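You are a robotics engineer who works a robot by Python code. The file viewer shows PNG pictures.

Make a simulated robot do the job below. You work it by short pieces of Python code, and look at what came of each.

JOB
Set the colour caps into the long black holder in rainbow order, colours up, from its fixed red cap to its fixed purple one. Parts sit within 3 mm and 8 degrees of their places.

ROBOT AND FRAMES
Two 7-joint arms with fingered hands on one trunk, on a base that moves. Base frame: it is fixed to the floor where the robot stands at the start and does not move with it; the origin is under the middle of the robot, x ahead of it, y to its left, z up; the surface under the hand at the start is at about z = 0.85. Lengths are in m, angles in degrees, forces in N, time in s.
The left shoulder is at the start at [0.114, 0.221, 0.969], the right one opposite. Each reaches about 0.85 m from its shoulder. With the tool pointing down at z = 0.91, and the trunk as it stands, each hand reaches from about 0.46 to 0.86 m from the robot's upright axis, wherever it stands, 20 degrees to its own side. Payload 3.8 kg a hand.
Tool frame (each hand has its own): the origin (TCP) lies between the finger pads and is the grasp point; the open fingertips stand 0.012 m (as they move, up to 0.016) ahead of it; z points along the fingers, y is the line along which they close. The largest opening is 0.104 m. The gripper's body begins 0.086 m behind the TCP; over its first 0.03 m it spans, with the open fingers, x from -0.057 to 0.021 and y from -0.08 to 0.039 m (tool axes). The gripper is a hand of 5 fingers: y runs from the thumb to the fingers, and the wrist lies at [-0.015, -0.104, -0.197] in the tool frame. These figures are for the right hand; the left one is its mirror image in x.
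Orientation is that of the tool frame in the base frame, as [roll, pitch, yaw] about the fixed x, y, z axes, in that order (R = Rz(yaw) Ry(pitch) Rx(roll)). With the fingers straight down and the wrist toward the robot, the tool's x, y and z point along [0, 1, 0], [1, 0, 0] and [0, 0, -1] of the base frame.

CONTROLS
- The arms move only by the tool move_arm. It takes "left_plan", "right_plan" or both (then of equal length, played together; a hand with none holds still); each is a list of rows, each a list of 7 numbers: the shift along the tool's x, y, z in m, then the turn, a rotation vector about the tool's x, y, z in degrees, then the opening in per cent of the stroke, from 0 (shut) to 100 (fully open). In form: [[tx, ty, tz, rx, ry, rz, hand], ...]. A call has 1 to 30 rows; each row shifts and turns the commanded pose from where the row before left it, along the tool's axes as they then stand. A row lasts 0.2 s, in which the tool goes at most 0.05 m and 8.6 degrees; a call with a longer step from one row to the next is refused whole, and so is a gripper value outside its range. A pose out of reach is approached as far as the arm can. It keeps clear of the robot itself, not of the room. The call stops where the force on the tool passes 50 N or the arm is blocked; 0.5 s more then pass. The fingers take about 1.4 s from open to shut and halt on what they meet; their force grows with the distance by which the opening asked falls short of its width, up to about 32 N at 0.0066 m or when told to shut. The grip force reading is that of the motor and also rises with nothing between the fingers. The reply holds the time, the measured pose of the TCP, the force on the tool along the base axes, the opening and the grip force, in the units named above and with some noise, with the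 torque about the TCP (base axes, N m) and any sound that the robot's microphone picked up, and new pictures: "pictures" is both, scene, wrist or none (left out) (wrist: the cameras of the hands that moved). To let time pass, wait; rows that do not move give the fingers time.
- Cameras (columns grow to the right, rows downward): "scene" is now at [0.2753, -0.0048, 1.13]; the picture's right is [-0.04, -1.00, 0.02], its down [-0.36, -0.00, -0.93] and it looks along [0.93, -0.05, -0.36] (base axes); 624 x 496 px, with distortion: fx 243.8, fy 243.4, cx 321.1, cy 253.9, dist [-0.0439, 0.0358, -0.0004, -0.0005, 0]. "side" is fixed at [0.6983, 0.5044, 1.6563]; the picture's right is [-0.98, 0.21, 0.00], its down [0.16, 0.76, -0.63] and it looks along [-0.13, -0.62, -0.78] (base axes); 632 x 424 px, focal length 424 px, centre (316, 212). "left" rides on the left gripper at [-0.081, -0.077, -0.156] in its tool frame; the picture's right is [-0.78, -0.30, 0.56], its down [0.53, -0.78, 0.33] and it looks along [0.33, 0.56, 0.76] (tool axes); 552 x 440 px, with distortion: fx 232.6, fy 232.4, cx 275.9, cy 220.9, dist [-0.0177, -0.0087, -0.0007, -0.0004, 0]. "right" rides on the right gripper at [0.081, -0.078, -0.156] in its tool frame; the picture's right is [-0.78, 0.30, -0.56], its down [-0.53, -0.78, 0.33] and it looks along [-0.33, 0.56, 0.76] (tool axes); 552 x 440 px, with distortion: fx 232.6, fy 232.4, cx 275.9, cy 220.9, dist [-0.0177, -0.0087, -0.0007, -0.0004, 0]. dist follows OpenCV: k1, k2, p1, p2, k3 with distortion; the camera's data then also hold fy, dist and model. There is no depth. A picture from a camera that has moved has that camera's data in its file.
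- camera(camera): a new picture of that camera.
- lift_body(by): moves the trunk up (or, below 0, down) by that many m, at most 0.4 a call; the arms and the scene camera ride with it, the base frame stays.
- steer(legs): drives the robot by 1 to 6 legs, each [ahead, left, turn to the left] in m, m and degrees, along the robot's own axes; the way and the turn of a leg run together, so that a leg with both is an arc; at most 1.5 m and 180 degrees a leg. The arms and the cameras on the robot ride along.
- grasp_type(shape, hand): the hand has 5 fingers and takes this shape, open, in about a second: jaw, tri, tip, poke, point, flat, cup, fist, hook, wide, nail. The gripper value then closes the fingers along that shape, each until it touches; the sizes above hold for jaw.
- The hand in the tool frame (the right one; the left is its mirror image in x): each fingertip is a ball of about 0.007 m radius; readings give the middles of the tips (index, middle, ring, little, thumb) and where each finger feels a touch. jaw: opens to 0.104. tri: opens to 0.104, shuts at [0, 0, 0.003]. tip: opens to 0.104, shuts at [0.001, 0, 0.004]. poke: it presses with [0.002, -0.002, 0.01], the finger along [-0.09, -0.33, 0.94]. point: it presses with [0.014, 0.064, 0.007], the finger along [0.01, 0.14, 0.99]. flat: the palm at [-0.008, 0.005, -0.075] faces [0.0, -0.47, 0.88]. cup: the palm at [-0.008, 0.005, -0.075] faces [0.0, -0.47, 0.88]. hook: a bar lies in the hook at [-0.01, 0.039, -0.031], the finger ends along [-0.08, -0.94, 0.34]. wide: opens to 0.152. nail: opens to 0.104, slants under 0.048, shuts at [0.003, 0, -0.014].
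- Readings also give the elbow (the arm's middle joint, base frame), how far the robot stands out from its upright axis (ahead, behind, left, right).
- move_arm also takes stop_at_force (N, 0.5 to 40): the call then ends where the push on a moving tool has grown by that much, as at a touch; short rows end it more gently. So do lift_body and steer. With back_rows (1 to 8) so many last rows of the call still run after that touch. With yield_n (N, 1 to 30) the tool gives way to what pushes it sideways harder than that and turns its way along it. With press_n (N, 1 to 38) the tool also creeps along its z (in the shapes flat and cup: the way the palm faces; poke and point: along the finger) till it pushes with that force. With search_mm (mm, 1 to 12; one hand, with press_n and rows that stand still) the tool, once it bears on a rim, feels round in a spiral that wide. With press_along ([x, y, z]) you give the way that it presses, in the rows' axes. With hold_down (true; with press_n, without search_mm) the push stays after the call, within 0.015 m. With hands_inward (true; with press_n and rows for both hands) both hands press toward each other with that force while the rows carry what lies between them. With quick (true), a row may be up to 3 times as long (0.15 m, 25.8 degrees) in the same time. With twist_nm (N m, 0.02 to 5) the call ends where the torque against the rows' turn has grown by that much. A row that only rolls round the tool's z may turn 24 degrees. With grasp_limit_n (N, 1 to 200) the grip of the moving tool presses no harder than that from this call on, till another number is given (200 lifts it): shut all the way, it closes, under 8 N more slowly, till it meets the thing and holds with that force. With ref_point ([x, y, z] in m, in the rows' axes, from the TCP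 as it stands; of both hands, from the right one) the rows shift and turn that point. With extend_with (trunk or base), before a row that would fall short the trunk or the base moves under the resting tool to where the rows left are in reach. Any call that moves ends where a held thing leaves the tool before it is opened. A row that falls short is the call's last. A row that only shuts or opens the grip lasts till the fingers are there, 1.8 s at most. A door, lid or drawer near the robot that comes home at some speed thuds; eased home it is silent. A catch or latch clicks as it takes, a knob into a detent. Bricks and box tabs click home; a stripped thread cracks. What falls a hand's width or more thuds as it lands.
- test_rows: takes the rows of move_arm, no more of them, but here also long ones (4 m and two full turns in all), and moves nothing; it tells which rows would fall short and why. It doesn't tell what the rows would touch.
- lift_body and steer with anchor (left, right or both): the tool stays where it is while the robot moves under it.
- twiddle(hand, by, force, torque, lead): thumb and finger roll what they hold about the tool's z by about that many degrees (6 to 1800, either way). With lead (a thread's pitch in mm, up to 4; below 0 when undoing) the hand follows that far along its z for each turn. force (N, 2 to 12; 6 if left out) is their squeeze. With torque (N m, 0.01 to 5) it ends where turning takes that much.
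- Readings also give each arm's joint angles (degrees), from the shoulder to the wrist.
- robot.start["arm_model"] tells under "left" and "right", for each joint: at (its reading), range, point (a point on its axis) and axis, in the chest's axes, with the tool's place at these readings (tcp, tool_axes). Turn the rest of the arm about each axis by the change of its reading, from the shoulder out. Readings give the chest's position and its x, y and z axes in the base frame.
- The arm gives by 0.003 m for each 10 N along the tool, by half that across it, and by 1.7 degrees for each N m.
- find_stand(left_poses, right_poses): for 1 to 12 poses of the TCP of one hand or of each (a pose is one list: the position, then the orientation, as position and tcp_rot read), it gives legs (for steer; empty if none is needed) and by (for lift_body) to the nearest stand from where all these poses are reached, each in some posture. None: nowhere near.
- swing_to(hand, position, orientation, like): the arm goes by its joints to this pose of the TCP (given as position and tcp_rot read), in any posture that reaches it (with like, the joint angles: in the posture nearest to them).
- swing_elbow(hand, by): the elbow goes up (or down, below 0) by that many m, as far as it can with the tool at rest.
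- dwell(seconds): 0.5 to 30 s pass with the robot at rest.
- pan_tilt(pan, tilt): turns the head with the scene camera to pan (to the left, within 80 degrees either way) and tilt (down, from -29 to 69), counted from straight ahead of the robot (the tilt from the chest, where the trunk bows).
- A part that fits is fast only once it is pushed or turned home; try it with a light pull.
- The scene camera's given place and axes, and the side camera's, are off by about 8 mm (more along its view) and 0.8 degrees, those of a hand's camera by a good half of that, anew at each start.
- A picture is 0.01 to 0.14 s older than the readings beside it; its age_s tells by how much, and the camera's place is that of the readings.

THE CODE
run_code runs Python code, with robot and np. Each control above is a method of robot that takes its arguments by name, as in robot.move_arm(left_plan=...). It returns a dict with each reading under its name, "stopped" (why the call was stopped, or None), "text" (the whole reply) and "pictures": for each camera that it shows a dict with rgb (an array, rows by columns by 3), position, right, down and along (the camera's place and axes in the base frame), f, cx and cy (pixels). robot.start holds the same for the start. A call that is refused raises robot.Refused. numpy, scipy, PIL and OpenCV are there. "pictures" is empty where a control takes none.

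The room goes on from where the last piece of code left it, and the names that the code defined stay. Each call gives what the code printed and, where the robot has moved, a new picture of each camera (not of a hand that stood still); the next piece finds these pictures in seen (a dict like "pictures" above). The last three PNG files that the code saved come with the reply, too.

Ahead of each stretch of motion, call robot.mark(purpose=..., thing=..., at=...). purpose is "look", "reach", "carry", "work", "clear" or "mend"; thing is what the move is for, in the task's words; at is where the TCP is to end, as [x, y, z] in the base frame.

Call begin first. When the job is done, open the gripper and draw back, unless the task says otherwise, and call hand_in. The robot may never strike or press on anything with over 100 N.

Request:
begin()

```text
The code runs in /workdir/runs/start0.
time_s: 0.0
left_position: [0.551, 0.1585, 1.1404]
left_tcp_rot: [-180.0, 0.0, 89.9]
left_wrist_force: [-0.2, -0.3, 0.1]
left_moment: [0.05, -0.01, -0.01]
left_width: 0.1037
left_grip_force: 0.0
left_shape: jaw
left_fingertips: [[-0.0062, 0.0573, 0.0038], [0.0108, 0.0588, 0.0043], [0.0276, 0.0596, -0.0002], [0.0434, 0.0567, -0.0192], [-0.0008, -0.0594, 0.0019]]
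left_joint angles: [136.3, 34.0, -56.3, 84.9, 76.2, -115.2, 44.7]
left_elbow: [0.34, 0.3636, 1.0899]
right_position: [0.4854, -0.3459, 1.1556]
right_tcp_rot: [-179.9, 0.0, 90.1]
right_wrist_force: [-0.4, 0.7, -0.8]
right_moment: [0.02, -0.03, -0.01]
right_width: 0.1037
right_grip_force: 0.1
right_shape: jaw
right_fingertips: [[0.0057, 0.0584, 0.0028], [-0.0108, 0.0588, 0.0046], [-0.0279, 0.0584, 0.0006], [-0.0433, 0.0571, -0.0196], [0.0003, -0.0588, 0.0019]]
right_joint angles: [22.6, 125.3, 39.9, 87.9, 118.0, -89.5, 19.9]
right_elbow: [0.1354, -0.4486, 1.1513]
trunk travel left (down, up): [-0.075, 0.381]
robot x, y, heading: [0.0008, 0.0005, -0.1]
stands out: [0.627, 0.316, 0.444, 0.524]
chest position: [0.0787, 0.0004, 0.9841]
chest axes: [[0.9295, 0.0, -0.3689], [0.0, 1.0, 0.0], [0.3689, 0.0, 0.9295]]
head pan, tilt: [-2.7, -0.6]
at 0 s; pictures: scene, right, left, side
```

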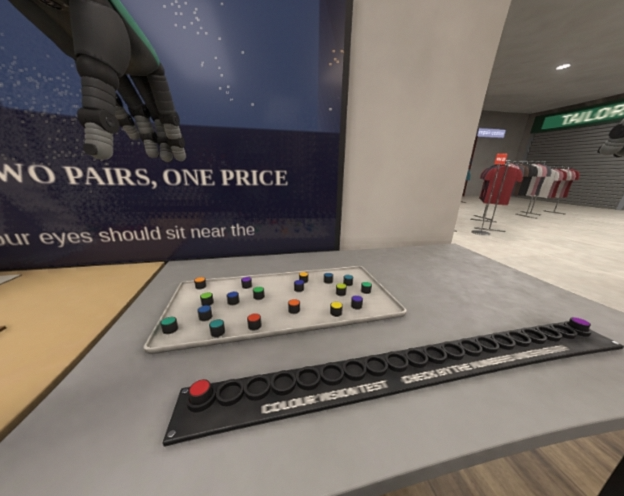

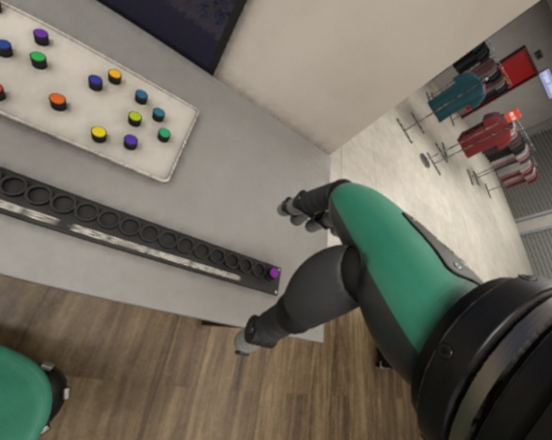

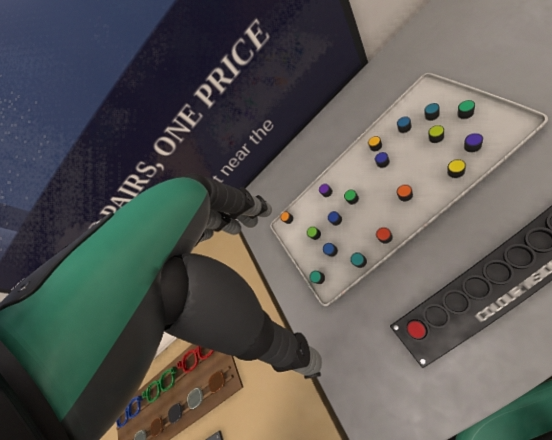

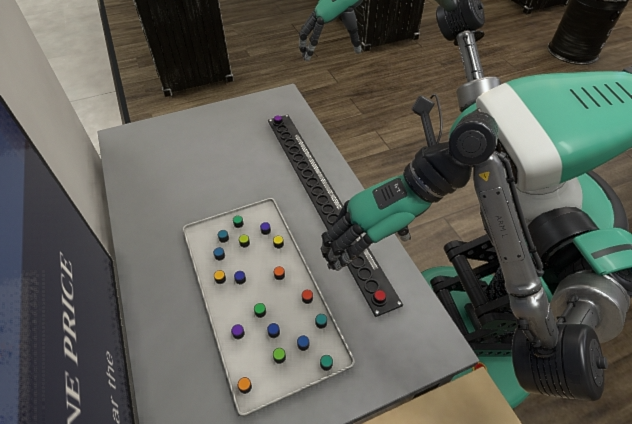

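```python
import numpy as np, cv2, os
from PIL import Image
print(robot.start.keys())
for k,p in robot.start['pictures'].items():
    print(k,{a:(b if a!='rgb' else b.shape) for a,b in p.items()})
print(robot.start['arm_model'])
def save(img,name,box=None,s=3):
    if box: img=img[box[1]:box[3],box[0]:box[2]]
    Image.fromarray(cv2.resize(img,None,fx=s,fy=s,interpolation=cv2.INTER_CUBIC)).save(name)
P0=robot.start['pictures']
save(P0['scene']['rgb'],'a.png',(130,250,624,460),3)
save(P0['side']['rgb'],'b.png',(160,90,430,424),4)
save(P0['left']['rgb'],'c.png',(250,50,552,380),4)
print([x for x in dir(robot) if not x.startswith('_')])
```

```text
dict_keys(['stopped', 'text', 'time_s', 'left_position', 'left_tcp_rot', 'left_wrist_force', 'left_moment', 'left_width', 'left_grip_force', 'left_shape', 'left_fingertips', 'left_joint angles', 'left_elbow', 'right_position', 'right_tcp_rot', 'right_wrist_force', 'right_moment', 'right_width', 'right_grip_force', 'right_shape', 'right_fingertips', 'right_joint angles', 'right_elbow', 'trunk travel left (down, up)', 'robot x, y, heading', 'stands out', 'chest position', 'chest axes', 'head pan, tilt', 'pictures', 'arm_model'])
scene {'position': array([ 0.2753, -0.0048,  1.13  ]), 'right': array([-0.0437, -0.9989,  0.0173]), 'down': array([-3.597e-01, -4.000e-04, -9.331e-01]), 'along': array([ 0.9321, -0.047 , -0.3592]), 'f': 243.8, 'cx': 321.1, 'cy': 253.9, 'fy': 243.4, 'dist': array([-0.0439,  0.0358, -0.0004, -0.0005,  0.    ]), 'model': 'radial', 'age_s': 0.036, 'rgb': (496, 624, 3)}
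right {'position': array([ 0.4083, -0.2653,  1.3106]), 'right': array([ 0.2966, -0.7761,  0.5566]), 'down': array([-0.7765, -0.5353, -0.3324]), 'along': array([ 0.5559, -0.3336, -0.7613]), 'f': 232.6, 'cx': 275.9, 'cy': 220.9, 'fy': 232.4, 'dist': array([-0.0177, -0.0087, -0.0007, -0.0004,  0.    ]), 'model': 'radial', 'age_s': 0.054, 'rgb': (440, 552, 3)}
left {'position': array([0.4739, 0.0765, 1.2955]), 'right': array([-0.2971, -0.7754, -0.5573]), 'down': array([-0.7766,  0.5358, -0.3314]), 'along': array([ 0.5555,  0.3344, -0.7613]), 'f': 232.6, 'cx': 275.9, 'cy': 220.9, 'fy': 232.4, 'dist': array([-0.0177, -0.0087, -0.0007, -0.0004,  0.    ]), 'model': 'radial', 'age_s': 0.053, 'rgb': (440, 552, 3)}
side {'position': array([0.6983, 0.5044, 1.6563]), 'right': array([-0.9786,  0.2059,  0.    ]), 'down': array([ 0.1597,  0.7588, -0.6315]), 'along': array([-0.13  , -0.6179, -0.7754]), 'f': 423.6, 'cx': 316.0, 'cy': 212.0, 'age_s': 0.056, 'rgb': (424, 632, 3)}
{'left': {'at': [136.31, 33.97, -56.3, 84.85, 76.19, -115.17, 44.74], 'range': [[-66.0, 170.0], [-23.0, 147.0], [-147.0, 147.0], [2.0, 144.0], [-164.0, 164.0], [-115.0, 115.0], [-172.0, 172.0]], 'point': [[0.0396, 0.1521, 0.0001], [0.0396, 0.2211, 0.0001], [0.0898, 0.2701, 0.0527], [0.2044, 0.3639, 0.1966], [0.2185, 0.3154, 0.2932], [0.2122, 0.1733, 0.465], [0.2591, 0.1733, 0.4364]], 'axis': [[0.0, -1.0, 0.0], [-0.7233, 0.0, 0.6906], [-0.5727, -0.5588, -0.5998], [0.8158, -0.4602, -0.3502], [0.0286, 0.637, -0.7703], [-0.3662, -0.7104, -0.601], [-0.854, 0.0, 0.5203]], 'slides': [False, False, False, False, False, False, False], 'tcp': [0.382, 0.1583, 0.3202], 'tool_axes': [[-0.0001, 1.0, 0.0], [0.9295, 0.0001, 0.3689], [0.3689, 0.0, -0.9295]]}, 'right': {'at': [22.58, 125.28, 39.95, 87.87, 117.96, -89.45, 19.86], 'range':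 [[-66.0, 170.0], [-23.0, 147.0], [-147.0, 147.0], [2.0, 144.0], [-164.0, 164.0], [-115.0, 115.0], [-172.0, 172.0]], 'point': [[0.0396, -0.152, 0.0002], [0.0396, -0.2211, 0.0002], [0.0201, -0.2926, 0.0469], [-0.0102, -0.4485, 0.1789], [0.0349, -0.4373, 0.2775], [0.1459, -0.3614, 0.4555], [0.1928, -0.3613, 0.4268]], 'axis': [[0.0, -1.0, 0.0], [-0.9232, 0.0, -0.3842], [-0.2219, -0.8163, 0.5332], [-0.8333, 0.4428, 0.3311], [0.4978, 0.3403, 0.7977], [0.1782, -0.9403, 0.29], [0.8535, 0.0011, -0.5211]], 'slides': [False, False, False, False, False, False, False], 'tcp': [0.3156, -0.3462, 0.3105], 'tool_axes': [[-0.0013, 1.0, 0.0], [0.9298, 0.0012, 0.368], [0.368, 0.0005, -0.9298]]}}
['Refused', 'start']
at 0 s; pictures: a.png, b.png, c.png
```

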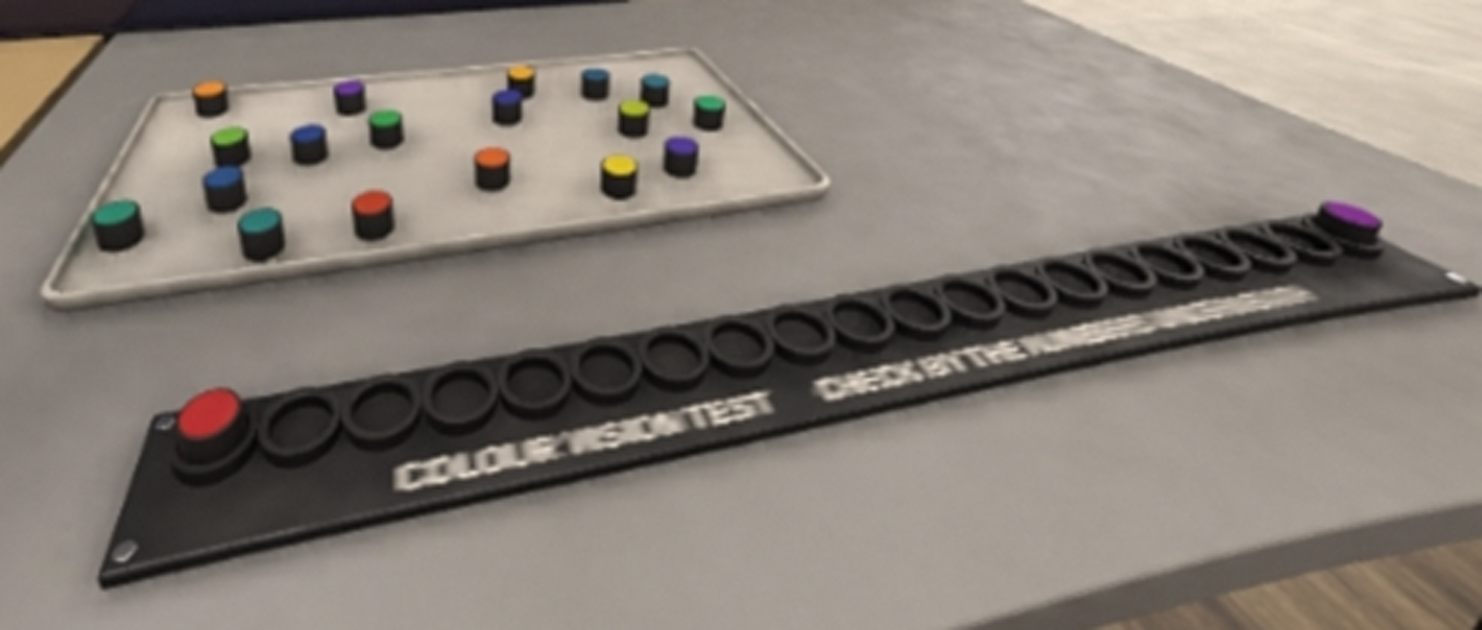

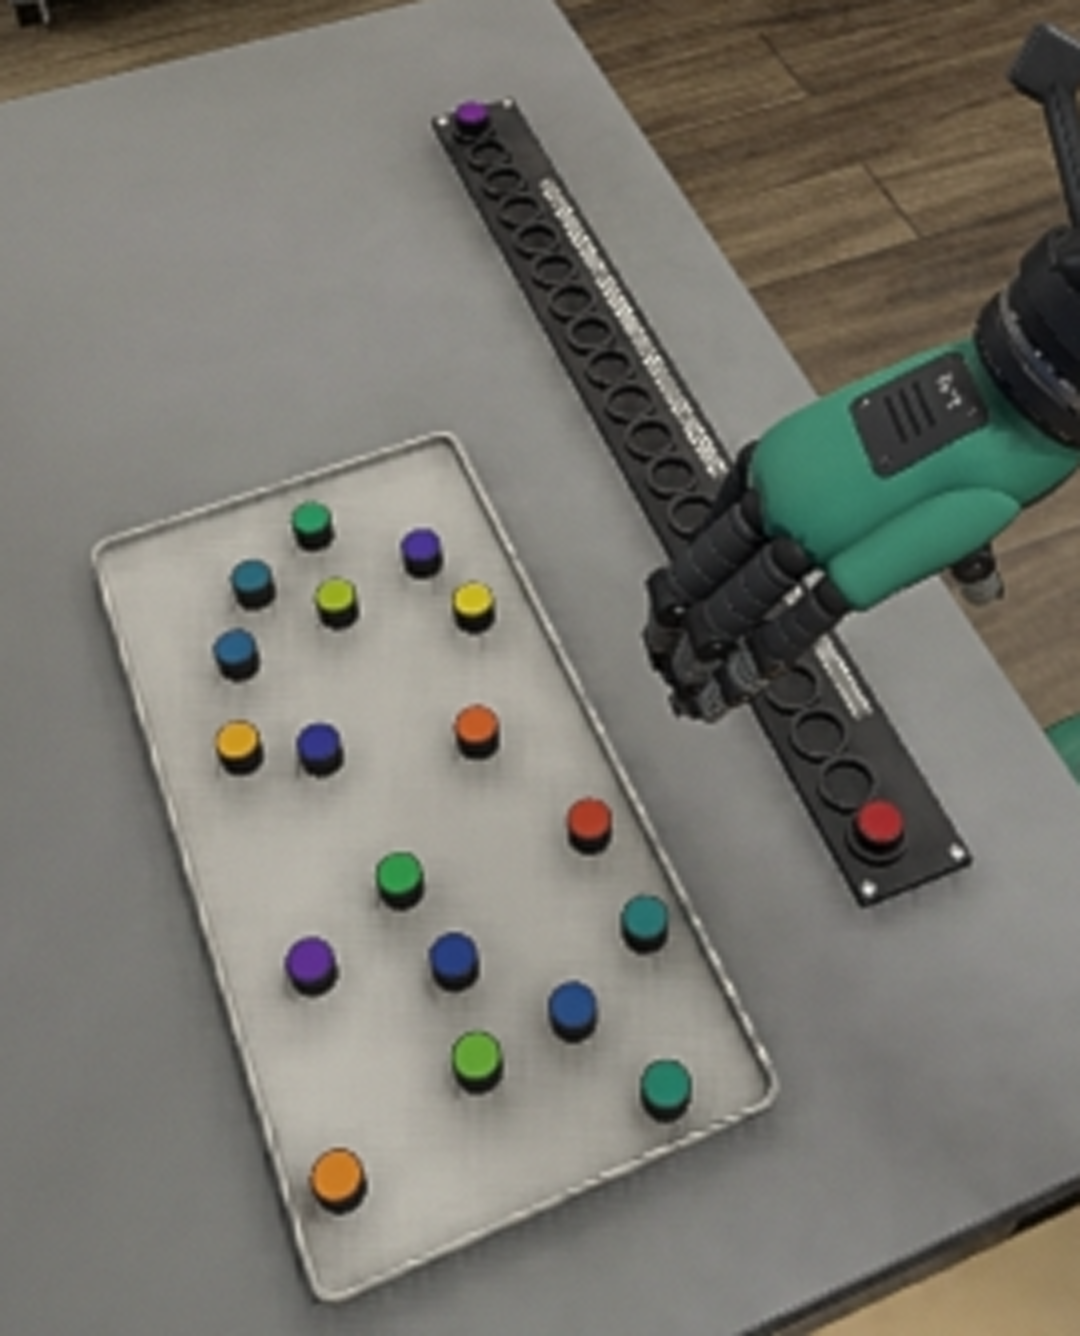

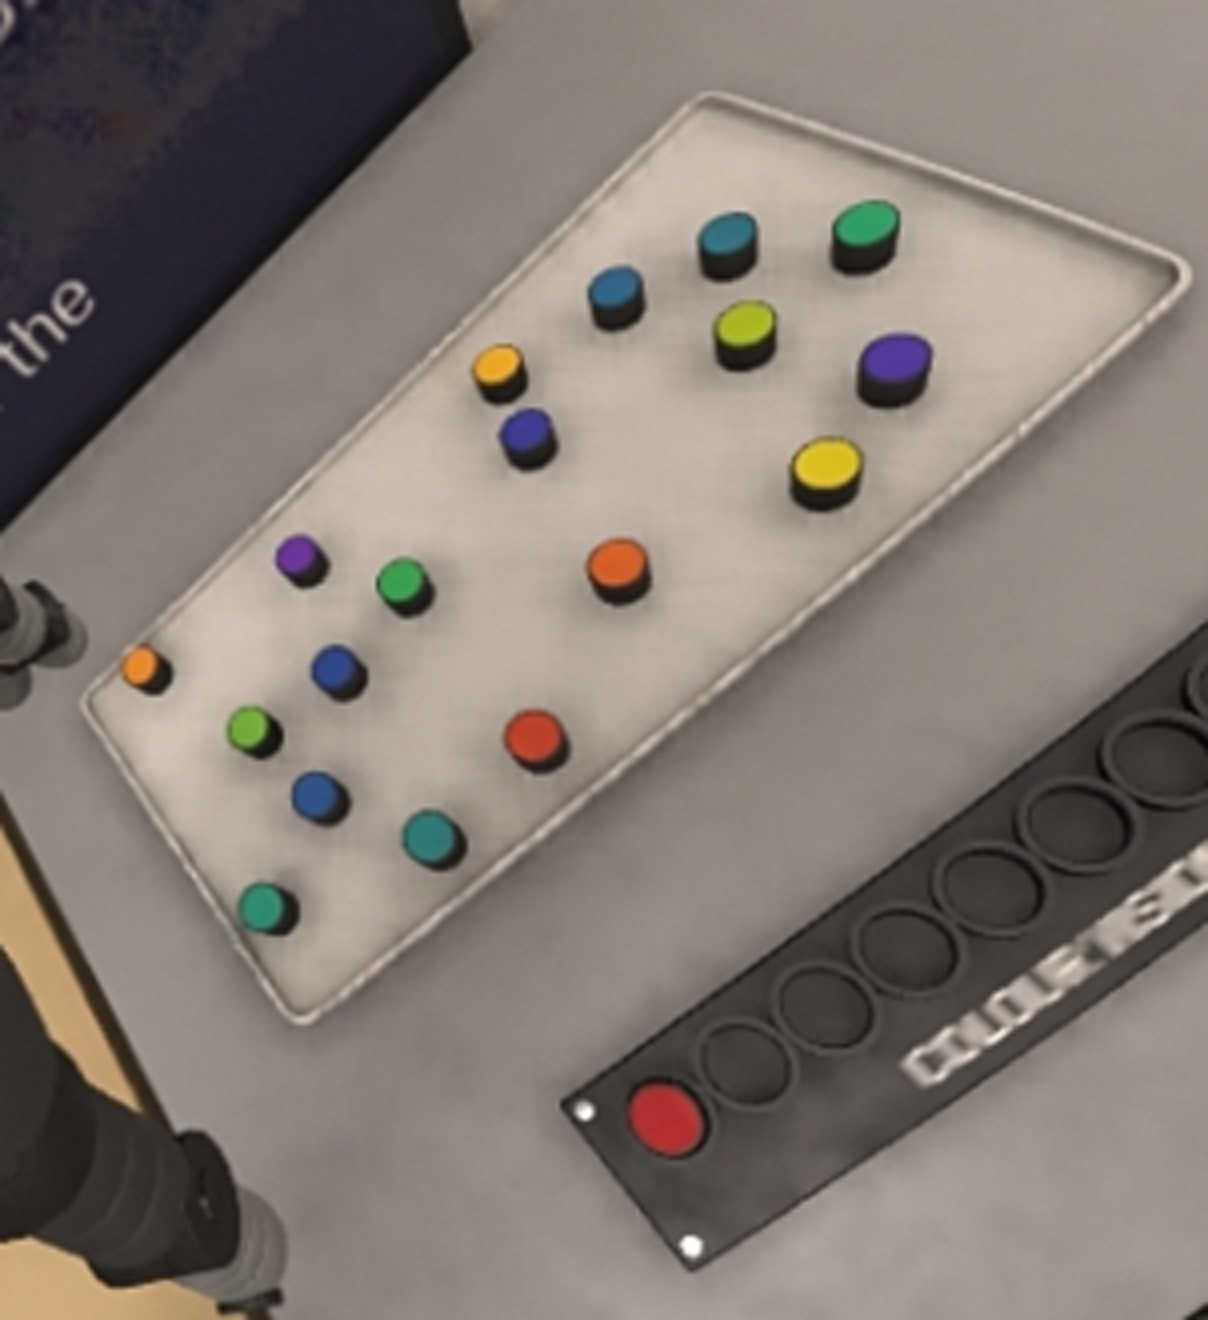

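```python
def avg(cam,n=8):
    ps=[robot.camera(camera=cam)['pictures'][cam] for i in range(n)]
    p=dict(ps[-1]); p['rgb']=np.mean([q['rgb'].astype(float) for q in ps],0)
    for k in ('position','right','down','along'):
        p[k]=np.mean([q[k] for q in ps],0)
    p['sd']=np.std([q['position'] for q in ps],0)
    return p
A={c:avg(c) for c in ('scene','side','left','right')}
for c in A: print(c,A[c]['position'],A[c]['sd'],A[c]['along'])
def u8(x): return np.clip(x,0,255).astype(np.uint8)
def save(img,name,box=None,s=3,gamma=1):
    img=np.asarray(img,float)
    if box: img=img[box[1]:box[3],box[0]:box[2]]
    img=255*(np.clip(img,0,255)/255)**gamma
    Image.fromarray(u8(cv2.resize(img,None,fx=s,fy=s,interpolation=cv2.INTER_CUBIC))).save(name)
save(A['scene']['rgb'],'a.png',(150,300,624,460),4,0.6)
save(A['right']['rgb'],'b.png',(0,0,300,310),4,0.6)
save(A['left']['rgb'],'c.png',(370,190,552,380),6,0.6)
```

```text
scene [ 0.2753 -0.0048  1.13  ] [5.55111512e-17 0.00000000e+00 0.00000000e+00] [ 0.9321 -0.047  -0.3592]
side [0.6983 0.5044 1.6563] [1.11022302e-16 0.00000000e+00 0.00000000e+00] [-0.13   -0.6179 -0.7754]
left [0.4739 0.0765 1.2955] [0.00000000e+00 0.00000000e+00 2.22044605e-16] [ 0.5555  0.3344 -0.7613]
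right [ 0.4083 -0.2653  1.3106] [5.55111512e-17 5.55111512e-17 0.00000000e+00] [ 0.5559 -0.3336 -0.7613]
at 0 s; pictures: a.png, b.png, c.png
```

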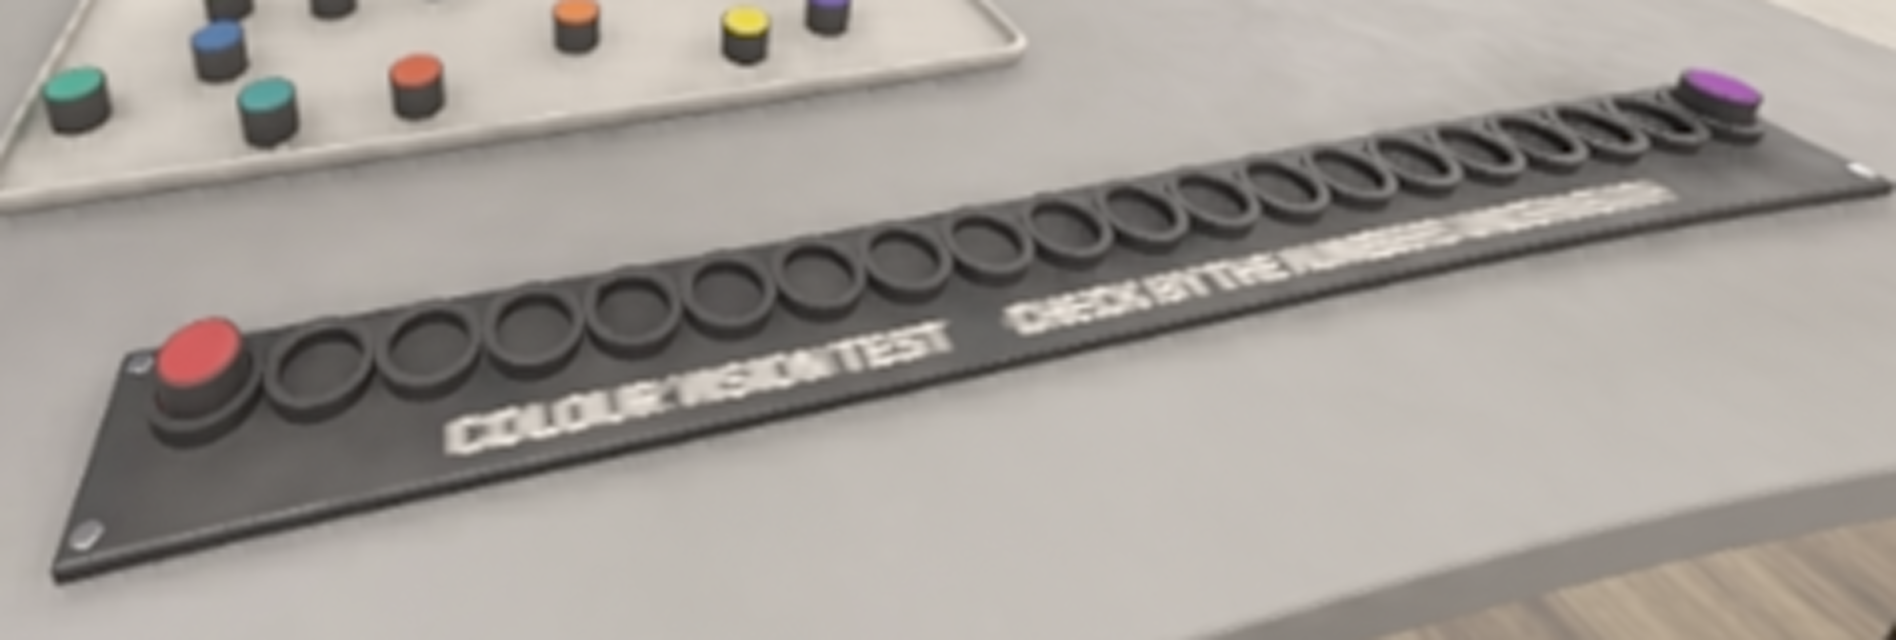

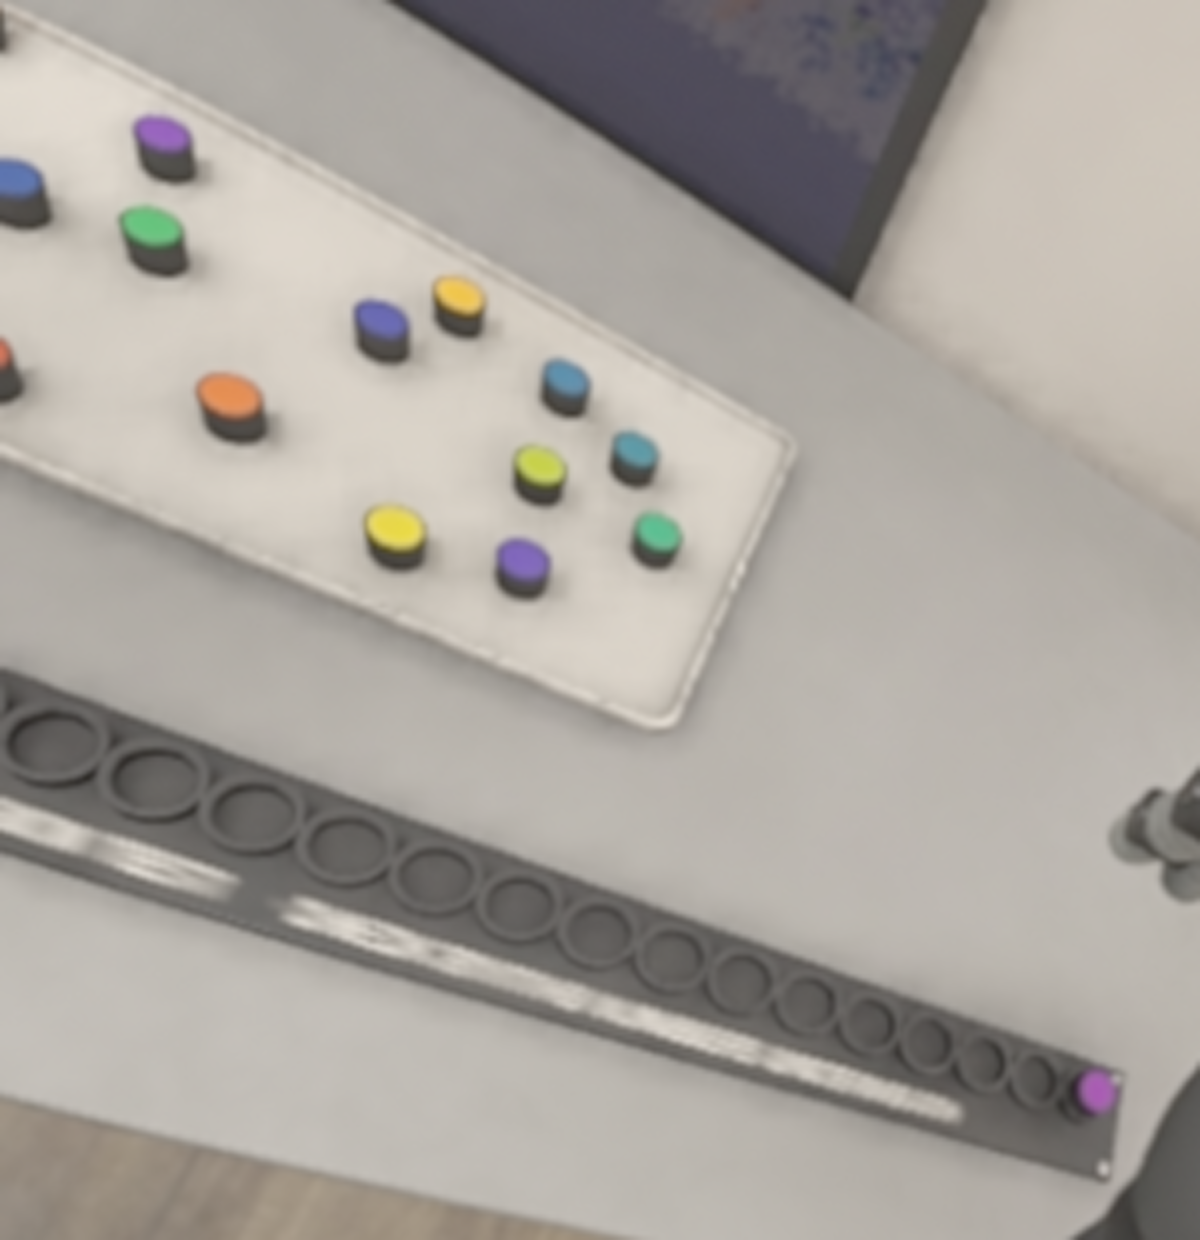

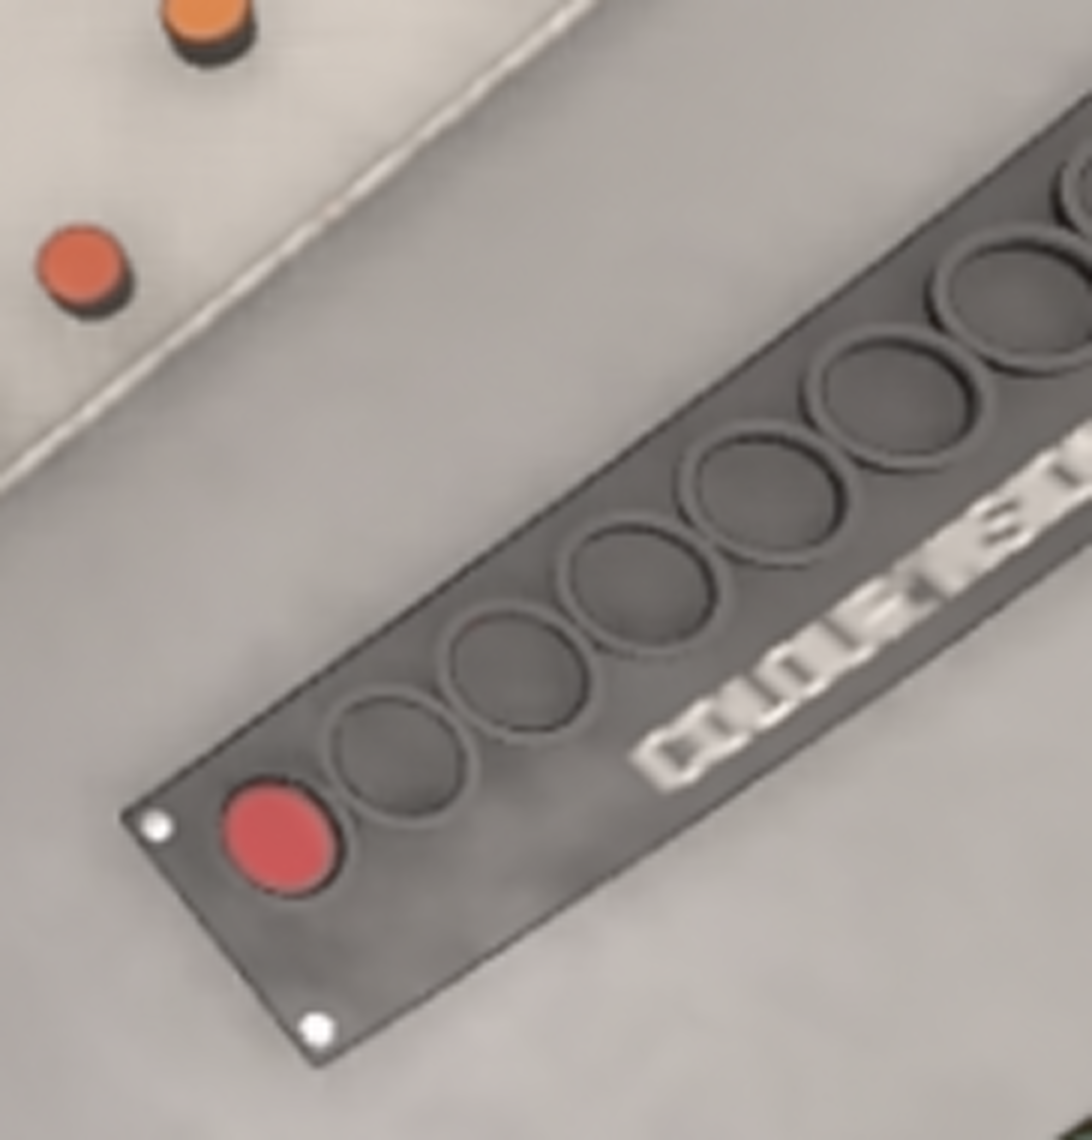

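```python
from scipy.spatial.transform import Rotation as Rot
from scipy.optimize import least_squares
from scipy import ndimage as ndi
import colorsys
def Kd(p):
    K=np.array([[p['f'],0,p['cx']],[0,p.get('fy',p['f']),p['cy']],[0,0,1.]])
    return K,np.array(p.get('dist',np.zeros(5)),float)
def Rc(p):
    R=np.stack([p['right'],p['down'],p['along']],1)
    U,_,V=np.linalg.svd(R); return U@V
def proj(p,X,R=None,t=None):
    R=Rc(p) if R is None else R; t=p['position'] if t is None else t
    Y=(np.atleast_2d(X)-t)@R
    x=Y[:,0]/Y[:,2]; y=Y[:,1]/Y[:,2]
    K,d=Kd(p); r2=x*x+y*y
    k=1+d[0]*r2+d[1]*r2*r2+d[4]*r2**3
    xd=x*k+2*d[2]*x*y+d[3]*(r2+2*x*x); yd=y*k+d[2]*(r2+2*y*y)+2*d[3]*x*y
    return np.stack([K[0,0]*xd+K[0,2],K[1,1]*yd+K[1,2]],1)
def rays(p,uv):
    K,d=Kd(p)
    n=cv2.undistortPointsIter(np.asarray(uv,float).reshape(-1,1,2),K,d,None,None,(3,50,1e-9)).reshape(-1,2)
    return np.c_[n,np.ones(len(n))]@Rc(p).T
def onz(p,uv,z):
    r=rays(p,uv); return p['position']+r*((z-p['position'][2])/r[:,2])[:,None]
# side-camera seeds
side_px={'g2':(311,520),'v1':(421,547),'c2':(251,578),'yg':(336,596),'y':(473,601),'c3':(235,648),'am':(238,741),'in':(319,742),'o1':(476,725),'r1':(589,820),'g1':(399,874),'c1':(645,918),'v2':(310,960),'b2':(453,955),'b1':(572,1004),'lg':(476,1055),'g3':(666,1083),'o2':(337,1174),'RED':(880,822),'PUR':(471,113)}
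side_px={k:(160+(u+.5)/4-.5,90+(v+.5)/4-.5) for k,(u,v) in side_px.items()}
def blob(p,uv,rad=9):
    img=p['rgb'].astype(float); H,W,_=img.shape
    u0,v0=int(round(uv[0])),int(round(uv[1]))
    if u0<3 or v0<3 or u0>W-4 or v0>H-4: return None
    x0,x1,y0,y1=max(u0-rad*2,0),min(u0+rad*2+1,W),max(v0-rad*2,0),min(v0+rad*2+1,H)
    w=img[y0:y1,x0:x1]; ch=w.max(2)-w.min(2)
    yy,xx=np.mgrid[y0:y1,x0:x1]
    near=(xx-uv[0])**2+(yy-uv[1])**2<=rad**2
    i=np.argmax(ndi.gaussian_filter(ch,1)*near); iy,ix=np.unravel_index(i,ch.shape)
    c=w[iy,ix]; cc=c-c.mean()
    if ch[iy,ix]<35: return None
    s=((w-w.mean(2,keepdims=True))@cc)/(cc@cc)
    lab,_=ndi.label(s>0.55); m=lab==lab[iy,ix]
    md=ndi.binary_dilation(m,iterations=1)
    wt=np.clip((s-0.3)/0.45,0,1)*md
    core=ndi.binary_erosion(m,iterations=1)
    if core.sum()<2: core=m
    edge=m[0].any() or m[-1].any() or m[:,0].any() or m[:,-1].any()
    return dict(uv=np.array([(wt*xx).sum(),(wt*yy).sum()])/wt.sum(),area=wt.sum(),col=np.median(w[core],0),edge=edge)
obs={}
for k,uv in side_px.items():
    b=blob(A['side'],uv,4); obs[k]={'side':b}
    X=onz(A['side'],b['uv'],0.868)[0]
    for c in ('scene','left','right'):
        q=proj(A[c],X)[0]
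        b=blob(A[c],q,7)
        if b and not b['edge']: obs[k][c]=b
    print(k,X.round(3),{c:(np.round(b['uv']-proj(A[c],X)[0],1).tolist(),round(360*colorsys.rgb_to_hsv(*b['col'])[0])) for c,b in obs[k].items()})
```

```text
g2 [ 0.753 -0.141  0.868] {'side': ([0.0, -0.0], 150), 'scene': ([-4.2, -2.3], 148), 'right': ([2.2, 0.3], 148)}
v1 [ 0.692 -0.108  0.868] {'side': ([0.0, -0.0], 253), 'scene': ([-4.2, -3.0], 257), 'right': ([2.6, 0.5], 256)}
c2 [ 0.791 -0.105  0.868] {'side': ([0.0, -0.0], 193), 'scene': ([-3.9, -2.1], 191), 'left': ([7.3, -7.8], 192), 'right': ([1.9, 0.3], 192)}
yg [ 0.744 -0.082  0.868] {'side': ([-0.0, -0.0], 68), 'scene': ([-3.9, -2.8], 65), 'right': ([2.2, 0.2], 66)}
y [ 0.668 -0.063  0.868] {'side': ([0.0, -0.0], 54), 'scene': ([-4.2, -3.5], 51), 'right': ([2.5, 0.4], 52)}
c3 [ 0.803 -0.058  0.868] {'side': ([0.0, -0.0], 205), 'scene': ([-3.6, -2.0], 205), 'left': ([5.6, -7.0], 205), 'right': ([1.9, 0.4], 204)}
am [0.806 0.002 0.868] {'side': ([0.0, -0.0], 42), 'scene': ([-3.4, -2.4], 39), 'left': ([3.8, -6.1], 40), 'right': ([1.7, 0.1], 40)}
in [0.763 0.013 0.868] {'side': ([0.0, -0.0], 238), 'scene': ([-3.0, -2.7], 241), 'left': ([4.5, -5.4], 241), 'right': ([2.1, 0.6], 240)}
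o1 [0.679 0.019 0.868] {'side': ([0.0, -0.0], 20), 'scene': ([-3.6, -3.5], 19), 'left': ([5.8, -4.2], 19), 'right': ([2.4, 0.4], 19)}
r1 [0.63  0.087 0.868] {'side': ([0.0, -0.0], 10), 'scene': ([-3.1, -4.3], 10), 'left': ([4.6, -2.0], 10)}
g1 [0.73  0.098 0.868] {'side': ([-0.0, -0.0], 134), 'scene': ([-3.1, -3.0], 130), 'left': ([2.7, -3.7], 132), 'right': ([2.0, 0.5], 132)}
c1 [0.613 0.146 0.868] {'side': ([0.0, -0.0], 178), 'scene': ([-2.7, -4.4], 176), 'left': ([3.3, -0.7], 176)}
v2 [0.779 0.135 0.868] {'side': ([0.0, -0.0], 268), 'scene': ([-2.9, -2.6], 273), 'left': ([1.3, -3.8], 273), 'right': ([1.8, 0.5], 271)}
b2 [0.71  0.147 0.868] {'side': ([-0.0, -0.0], 225), 'scene': ([-2.7, -3.1], 226), 'left': ([1.8, -2.6], 226)}
b1 [0.657 0.184 0.868] {'side': ([0.0, -0.0], 216), 'scene': ([-2.4, -4.0], 217), 'left': ([1.7, -1.2], 217)}
lg [0.706 0.198 0.868] {'side': ([-0.0, -0.0], 94), 'scene': ([-2.8, -3.4], 91), 'left': ([0.5, -2.0], 90)}
g3 [0.621 0.23  0.868] {'side': ([0.0, -0.0], 164), 'scene': ([-2.4, -4.4], 162), 'left': ([0.9, 0.1], 163)}
o2 [0.776 0.24  0.868] {'side': ([-0.0, -0.0], 32), 'scene': ([-2.7, -3.0], 29), 'left': ([-0.8, -2.6], 29)}
RED [0.483 0.119 0.868] {'side': ([0.0, -0.0], 359), 'left': ([5.3, 3.5], 360)}
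PUR [ 0.603 -0.496  0.868] {'side': ([0.0, -0.0], 287), 'right': ([2.4, -1.6], 292)}
at 0 s; pictures: none, as the robot has not moved
```

```python
man={'scene':{'RED':(200,388),'PUR':(580,322.5)},'left':{'g2':(466.5,105.5),'v1':(473.5,140),'yg':(436,131),'y':(456.5,165.5)}}
for c in man:
    for k,uv in man[c].items(): obs[k][c]=blob(A[c],uv,4)
names=list(obs); cams=['scene','side','left','right']
def fit0(flat=True):
    X0=np.array([onz(A['side'],obs[k]['side']['uv'],0.868)[0] for k in names])
    def res(x):
        X=x[24:].reshape(-1,3); r=[]
        for i,c in enumerate(cams):
            d=x[6*i:6*i+6]; R=Rot.from_rotvec(d[3:]).as_matrix()@Rc(A[c]); t=A[c]['position']+d[:3]
            s=1 if c in('scene','side') else .55
            r+=list(d[:3]/(0.005*s))+list(d[3:]/(np.radians(.5)*s))
            for j,k in enumerate(names):
                if c in obs[k]: r+=list((proj(A[c],X[j],R,t)[0]-obs[k][c]['uv'])/0.2)
        if flat:
            r+=list((X[:18,2]-X[:18,2].mean())/0.0002); r+=[(X[18,2]-X[19,2])/0.0002]
        return np.array(r)
    s=least_squares(res,np.r_[np.zeros(24),X0.ravel()])
    return s
s=fit0()
print(s.cost,len(s.fun))
for i,c in enumerate(cams): print(c,(s.x[6*i:6*i+3]*1000).round(1),np.degrees(s.x[6*i+3:6*i+6]).round(2))
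X=s.x[24:].reshape(-1,3); POS={k:X[j] for j,k in enumerate(names)}
hue={k:np.mean([ (360*colorsys.rgb_to_hsv(*b['col'])[0]+5)%360-5 for b in obs[k].values()]) for k in names}
order=sorted(names,key=lambda k:hue[k])
for k in order: print(k,POS[k].round(4),round(hue[k],1),obs[k]['side']['col'].round())
print(np.linalg.norm(POS['RED']-POS['PUR'])/19)
def corr(p,d):
    q=dict(p); R=Rot.from_rotvec(d[3:]).as_matrix()@Rc(p); q['position']=p['position']+d[:3]
    q['right'],q['down'],q['along']=R.T; return q
C={c:corr(A[c],s.x[6*i:6*i+6]) for i,c in enumerate(cams)}
```

```text
29.20823231286624 185
scene [-9.5 -7.   7.5] [-0.44 -0.13 -0.33]
side [-1.4 -7.   4. ] [-0.16  0.28  0.11]
left [ 6.7  3.  -9.7] [-0.09  0.15  0.38]
right [-3.4  1.2  6.2] [ 0.15 -0.07 -0.07]
RED [0.4813 0.1151 0.8853] -0.2 [159.  46.  47.]
r1 [0.6261 0.0819 0.8811] 9.7 [168.  61.  41.]
o1 [0.6746 0.0148 0.8811] 19.4 [191.  92.  42.]
o2 [0.7705 0.2338 0.8812] 30.1 [200. 122.  37.]
am [ 0.8002 -0.0012  0.8812] 39.9 [203. 153.  38.]
y [ 0.6643 -0.0668  0.8811] 51.7 [199. 182.  41.]
yg [ 0.74   -0.0853  0.8812] 65.9 [153. 171.  39.]
lg [0.7014 0.1926 0.8811] 91.8 [ 99. 159.  53.]
g1 [0.7255 0.0928 0.8811] 131.9 [ 50. 147.  72.]
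g2 [ 0.7485 -0.144   0.881 ] 148.8 [ 46. 145.  95.]
g3 [0.6172 0.2235 0.881 ] 162.9 [ 39. 123. 101.]
c1 [0.6092 0.1405 0.881 ] 176.7 [ 42. 113. 110.]
c2 [ 0.7855 -0.1084  0.881 ] 192.2 [ 45. 102. 119.]
c3 [ 0.7976 -0.0613  0.881 ] 205.0 [ 46.  93. 127.]
b1 [0.6526 0.1775 0.8811] 216.6 [ 41.  75. 126.]
b2 [0.7047 0.1412 0.881 ] 225.3 [ 40.  62. 125.]
in [0.7581 0.0082 0.8811] 240.1 [ 52.  55. 132.]
v1 [ 0.6878 -0.1112  0.881 ] 255.3 [ 73.  54. 144.]
v2 [0.7733 0.1296 0.8811] 271.2 [ 93.  49. 143.]
PUR [ 0.6008 -0.4924  0.8853] 290.9 [111.  47. 129.]
0.03259024592616004
at 0 s; pictures: none, as the robot has not moved
```

```python
def circ(c,r,z=None,n=60):
    a=np.linspace(0,2*np.pi,n); c=np.array(c,float)
    return np.c_[c[0]+r*np.cos(a),c[1]+r*np.sin(a),np.full(n,c[2] if z is None else z)]
def overlay(p,curves,box,s,name,gamma=0.6,pts=None):
    img=np.asarray(p['rgb'],float)[box[1]:box[3],box[0]:box[2]]
    img=u8(cv2.resize(255*(np.clip(img,0,255)/255)**gamma,None,fx=s,fy=s,interpolation=cv2.INTER_CUBIC)).copy()
    for X,col in curves:
        q=(proj(p,X)-box[:2]+.5)*s-.5
        if len(q)==1: cv2.circle(img,tuple(int(round(v)) for v in q[0]),2,col,-1)
        else: cv2.polylines(img,[np.round(q*16).astype(np.int32)],False,col,1,cv2.LINE_AA,4)
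    if name: Image.fromarray(img).save(name)
    return img
def silfit(p,k,X):
    # fit radius/height of dark cylinder on bright tray
    q=proj(p,X)[0]; u0,v0=int(q[0])-13,int(q[1])-12; img=p['rgb'][v0:v0+32,u0:u0+27]
    return img
SL=[POS['RED']+(POS['PUR']-POS['RED'])*i/19 for i in range(20)]
cur=[]
for k in order[1:-1]:
    cur+=[(circ(POS[k],0.0105),(255,255,255)),(circ(POS[k],0.0105,POS[k][2]-0.016),(255,0,0))]
for i in range(20):
    cur+=[(circ(SL[i],0.0125,SL[i][2]-0.012),(0,255,0))]
overlay(C['scene'],cur,(150,290,320,420),9,'a.png')
overlay(C['left'],cur,(340,170,540,380),7,'b.png')
overlay(C['side'],cur,(270,250,410,380),9,'c.png')
```

```text
at 0 s; pictures: a.png, b.png, c.png
```

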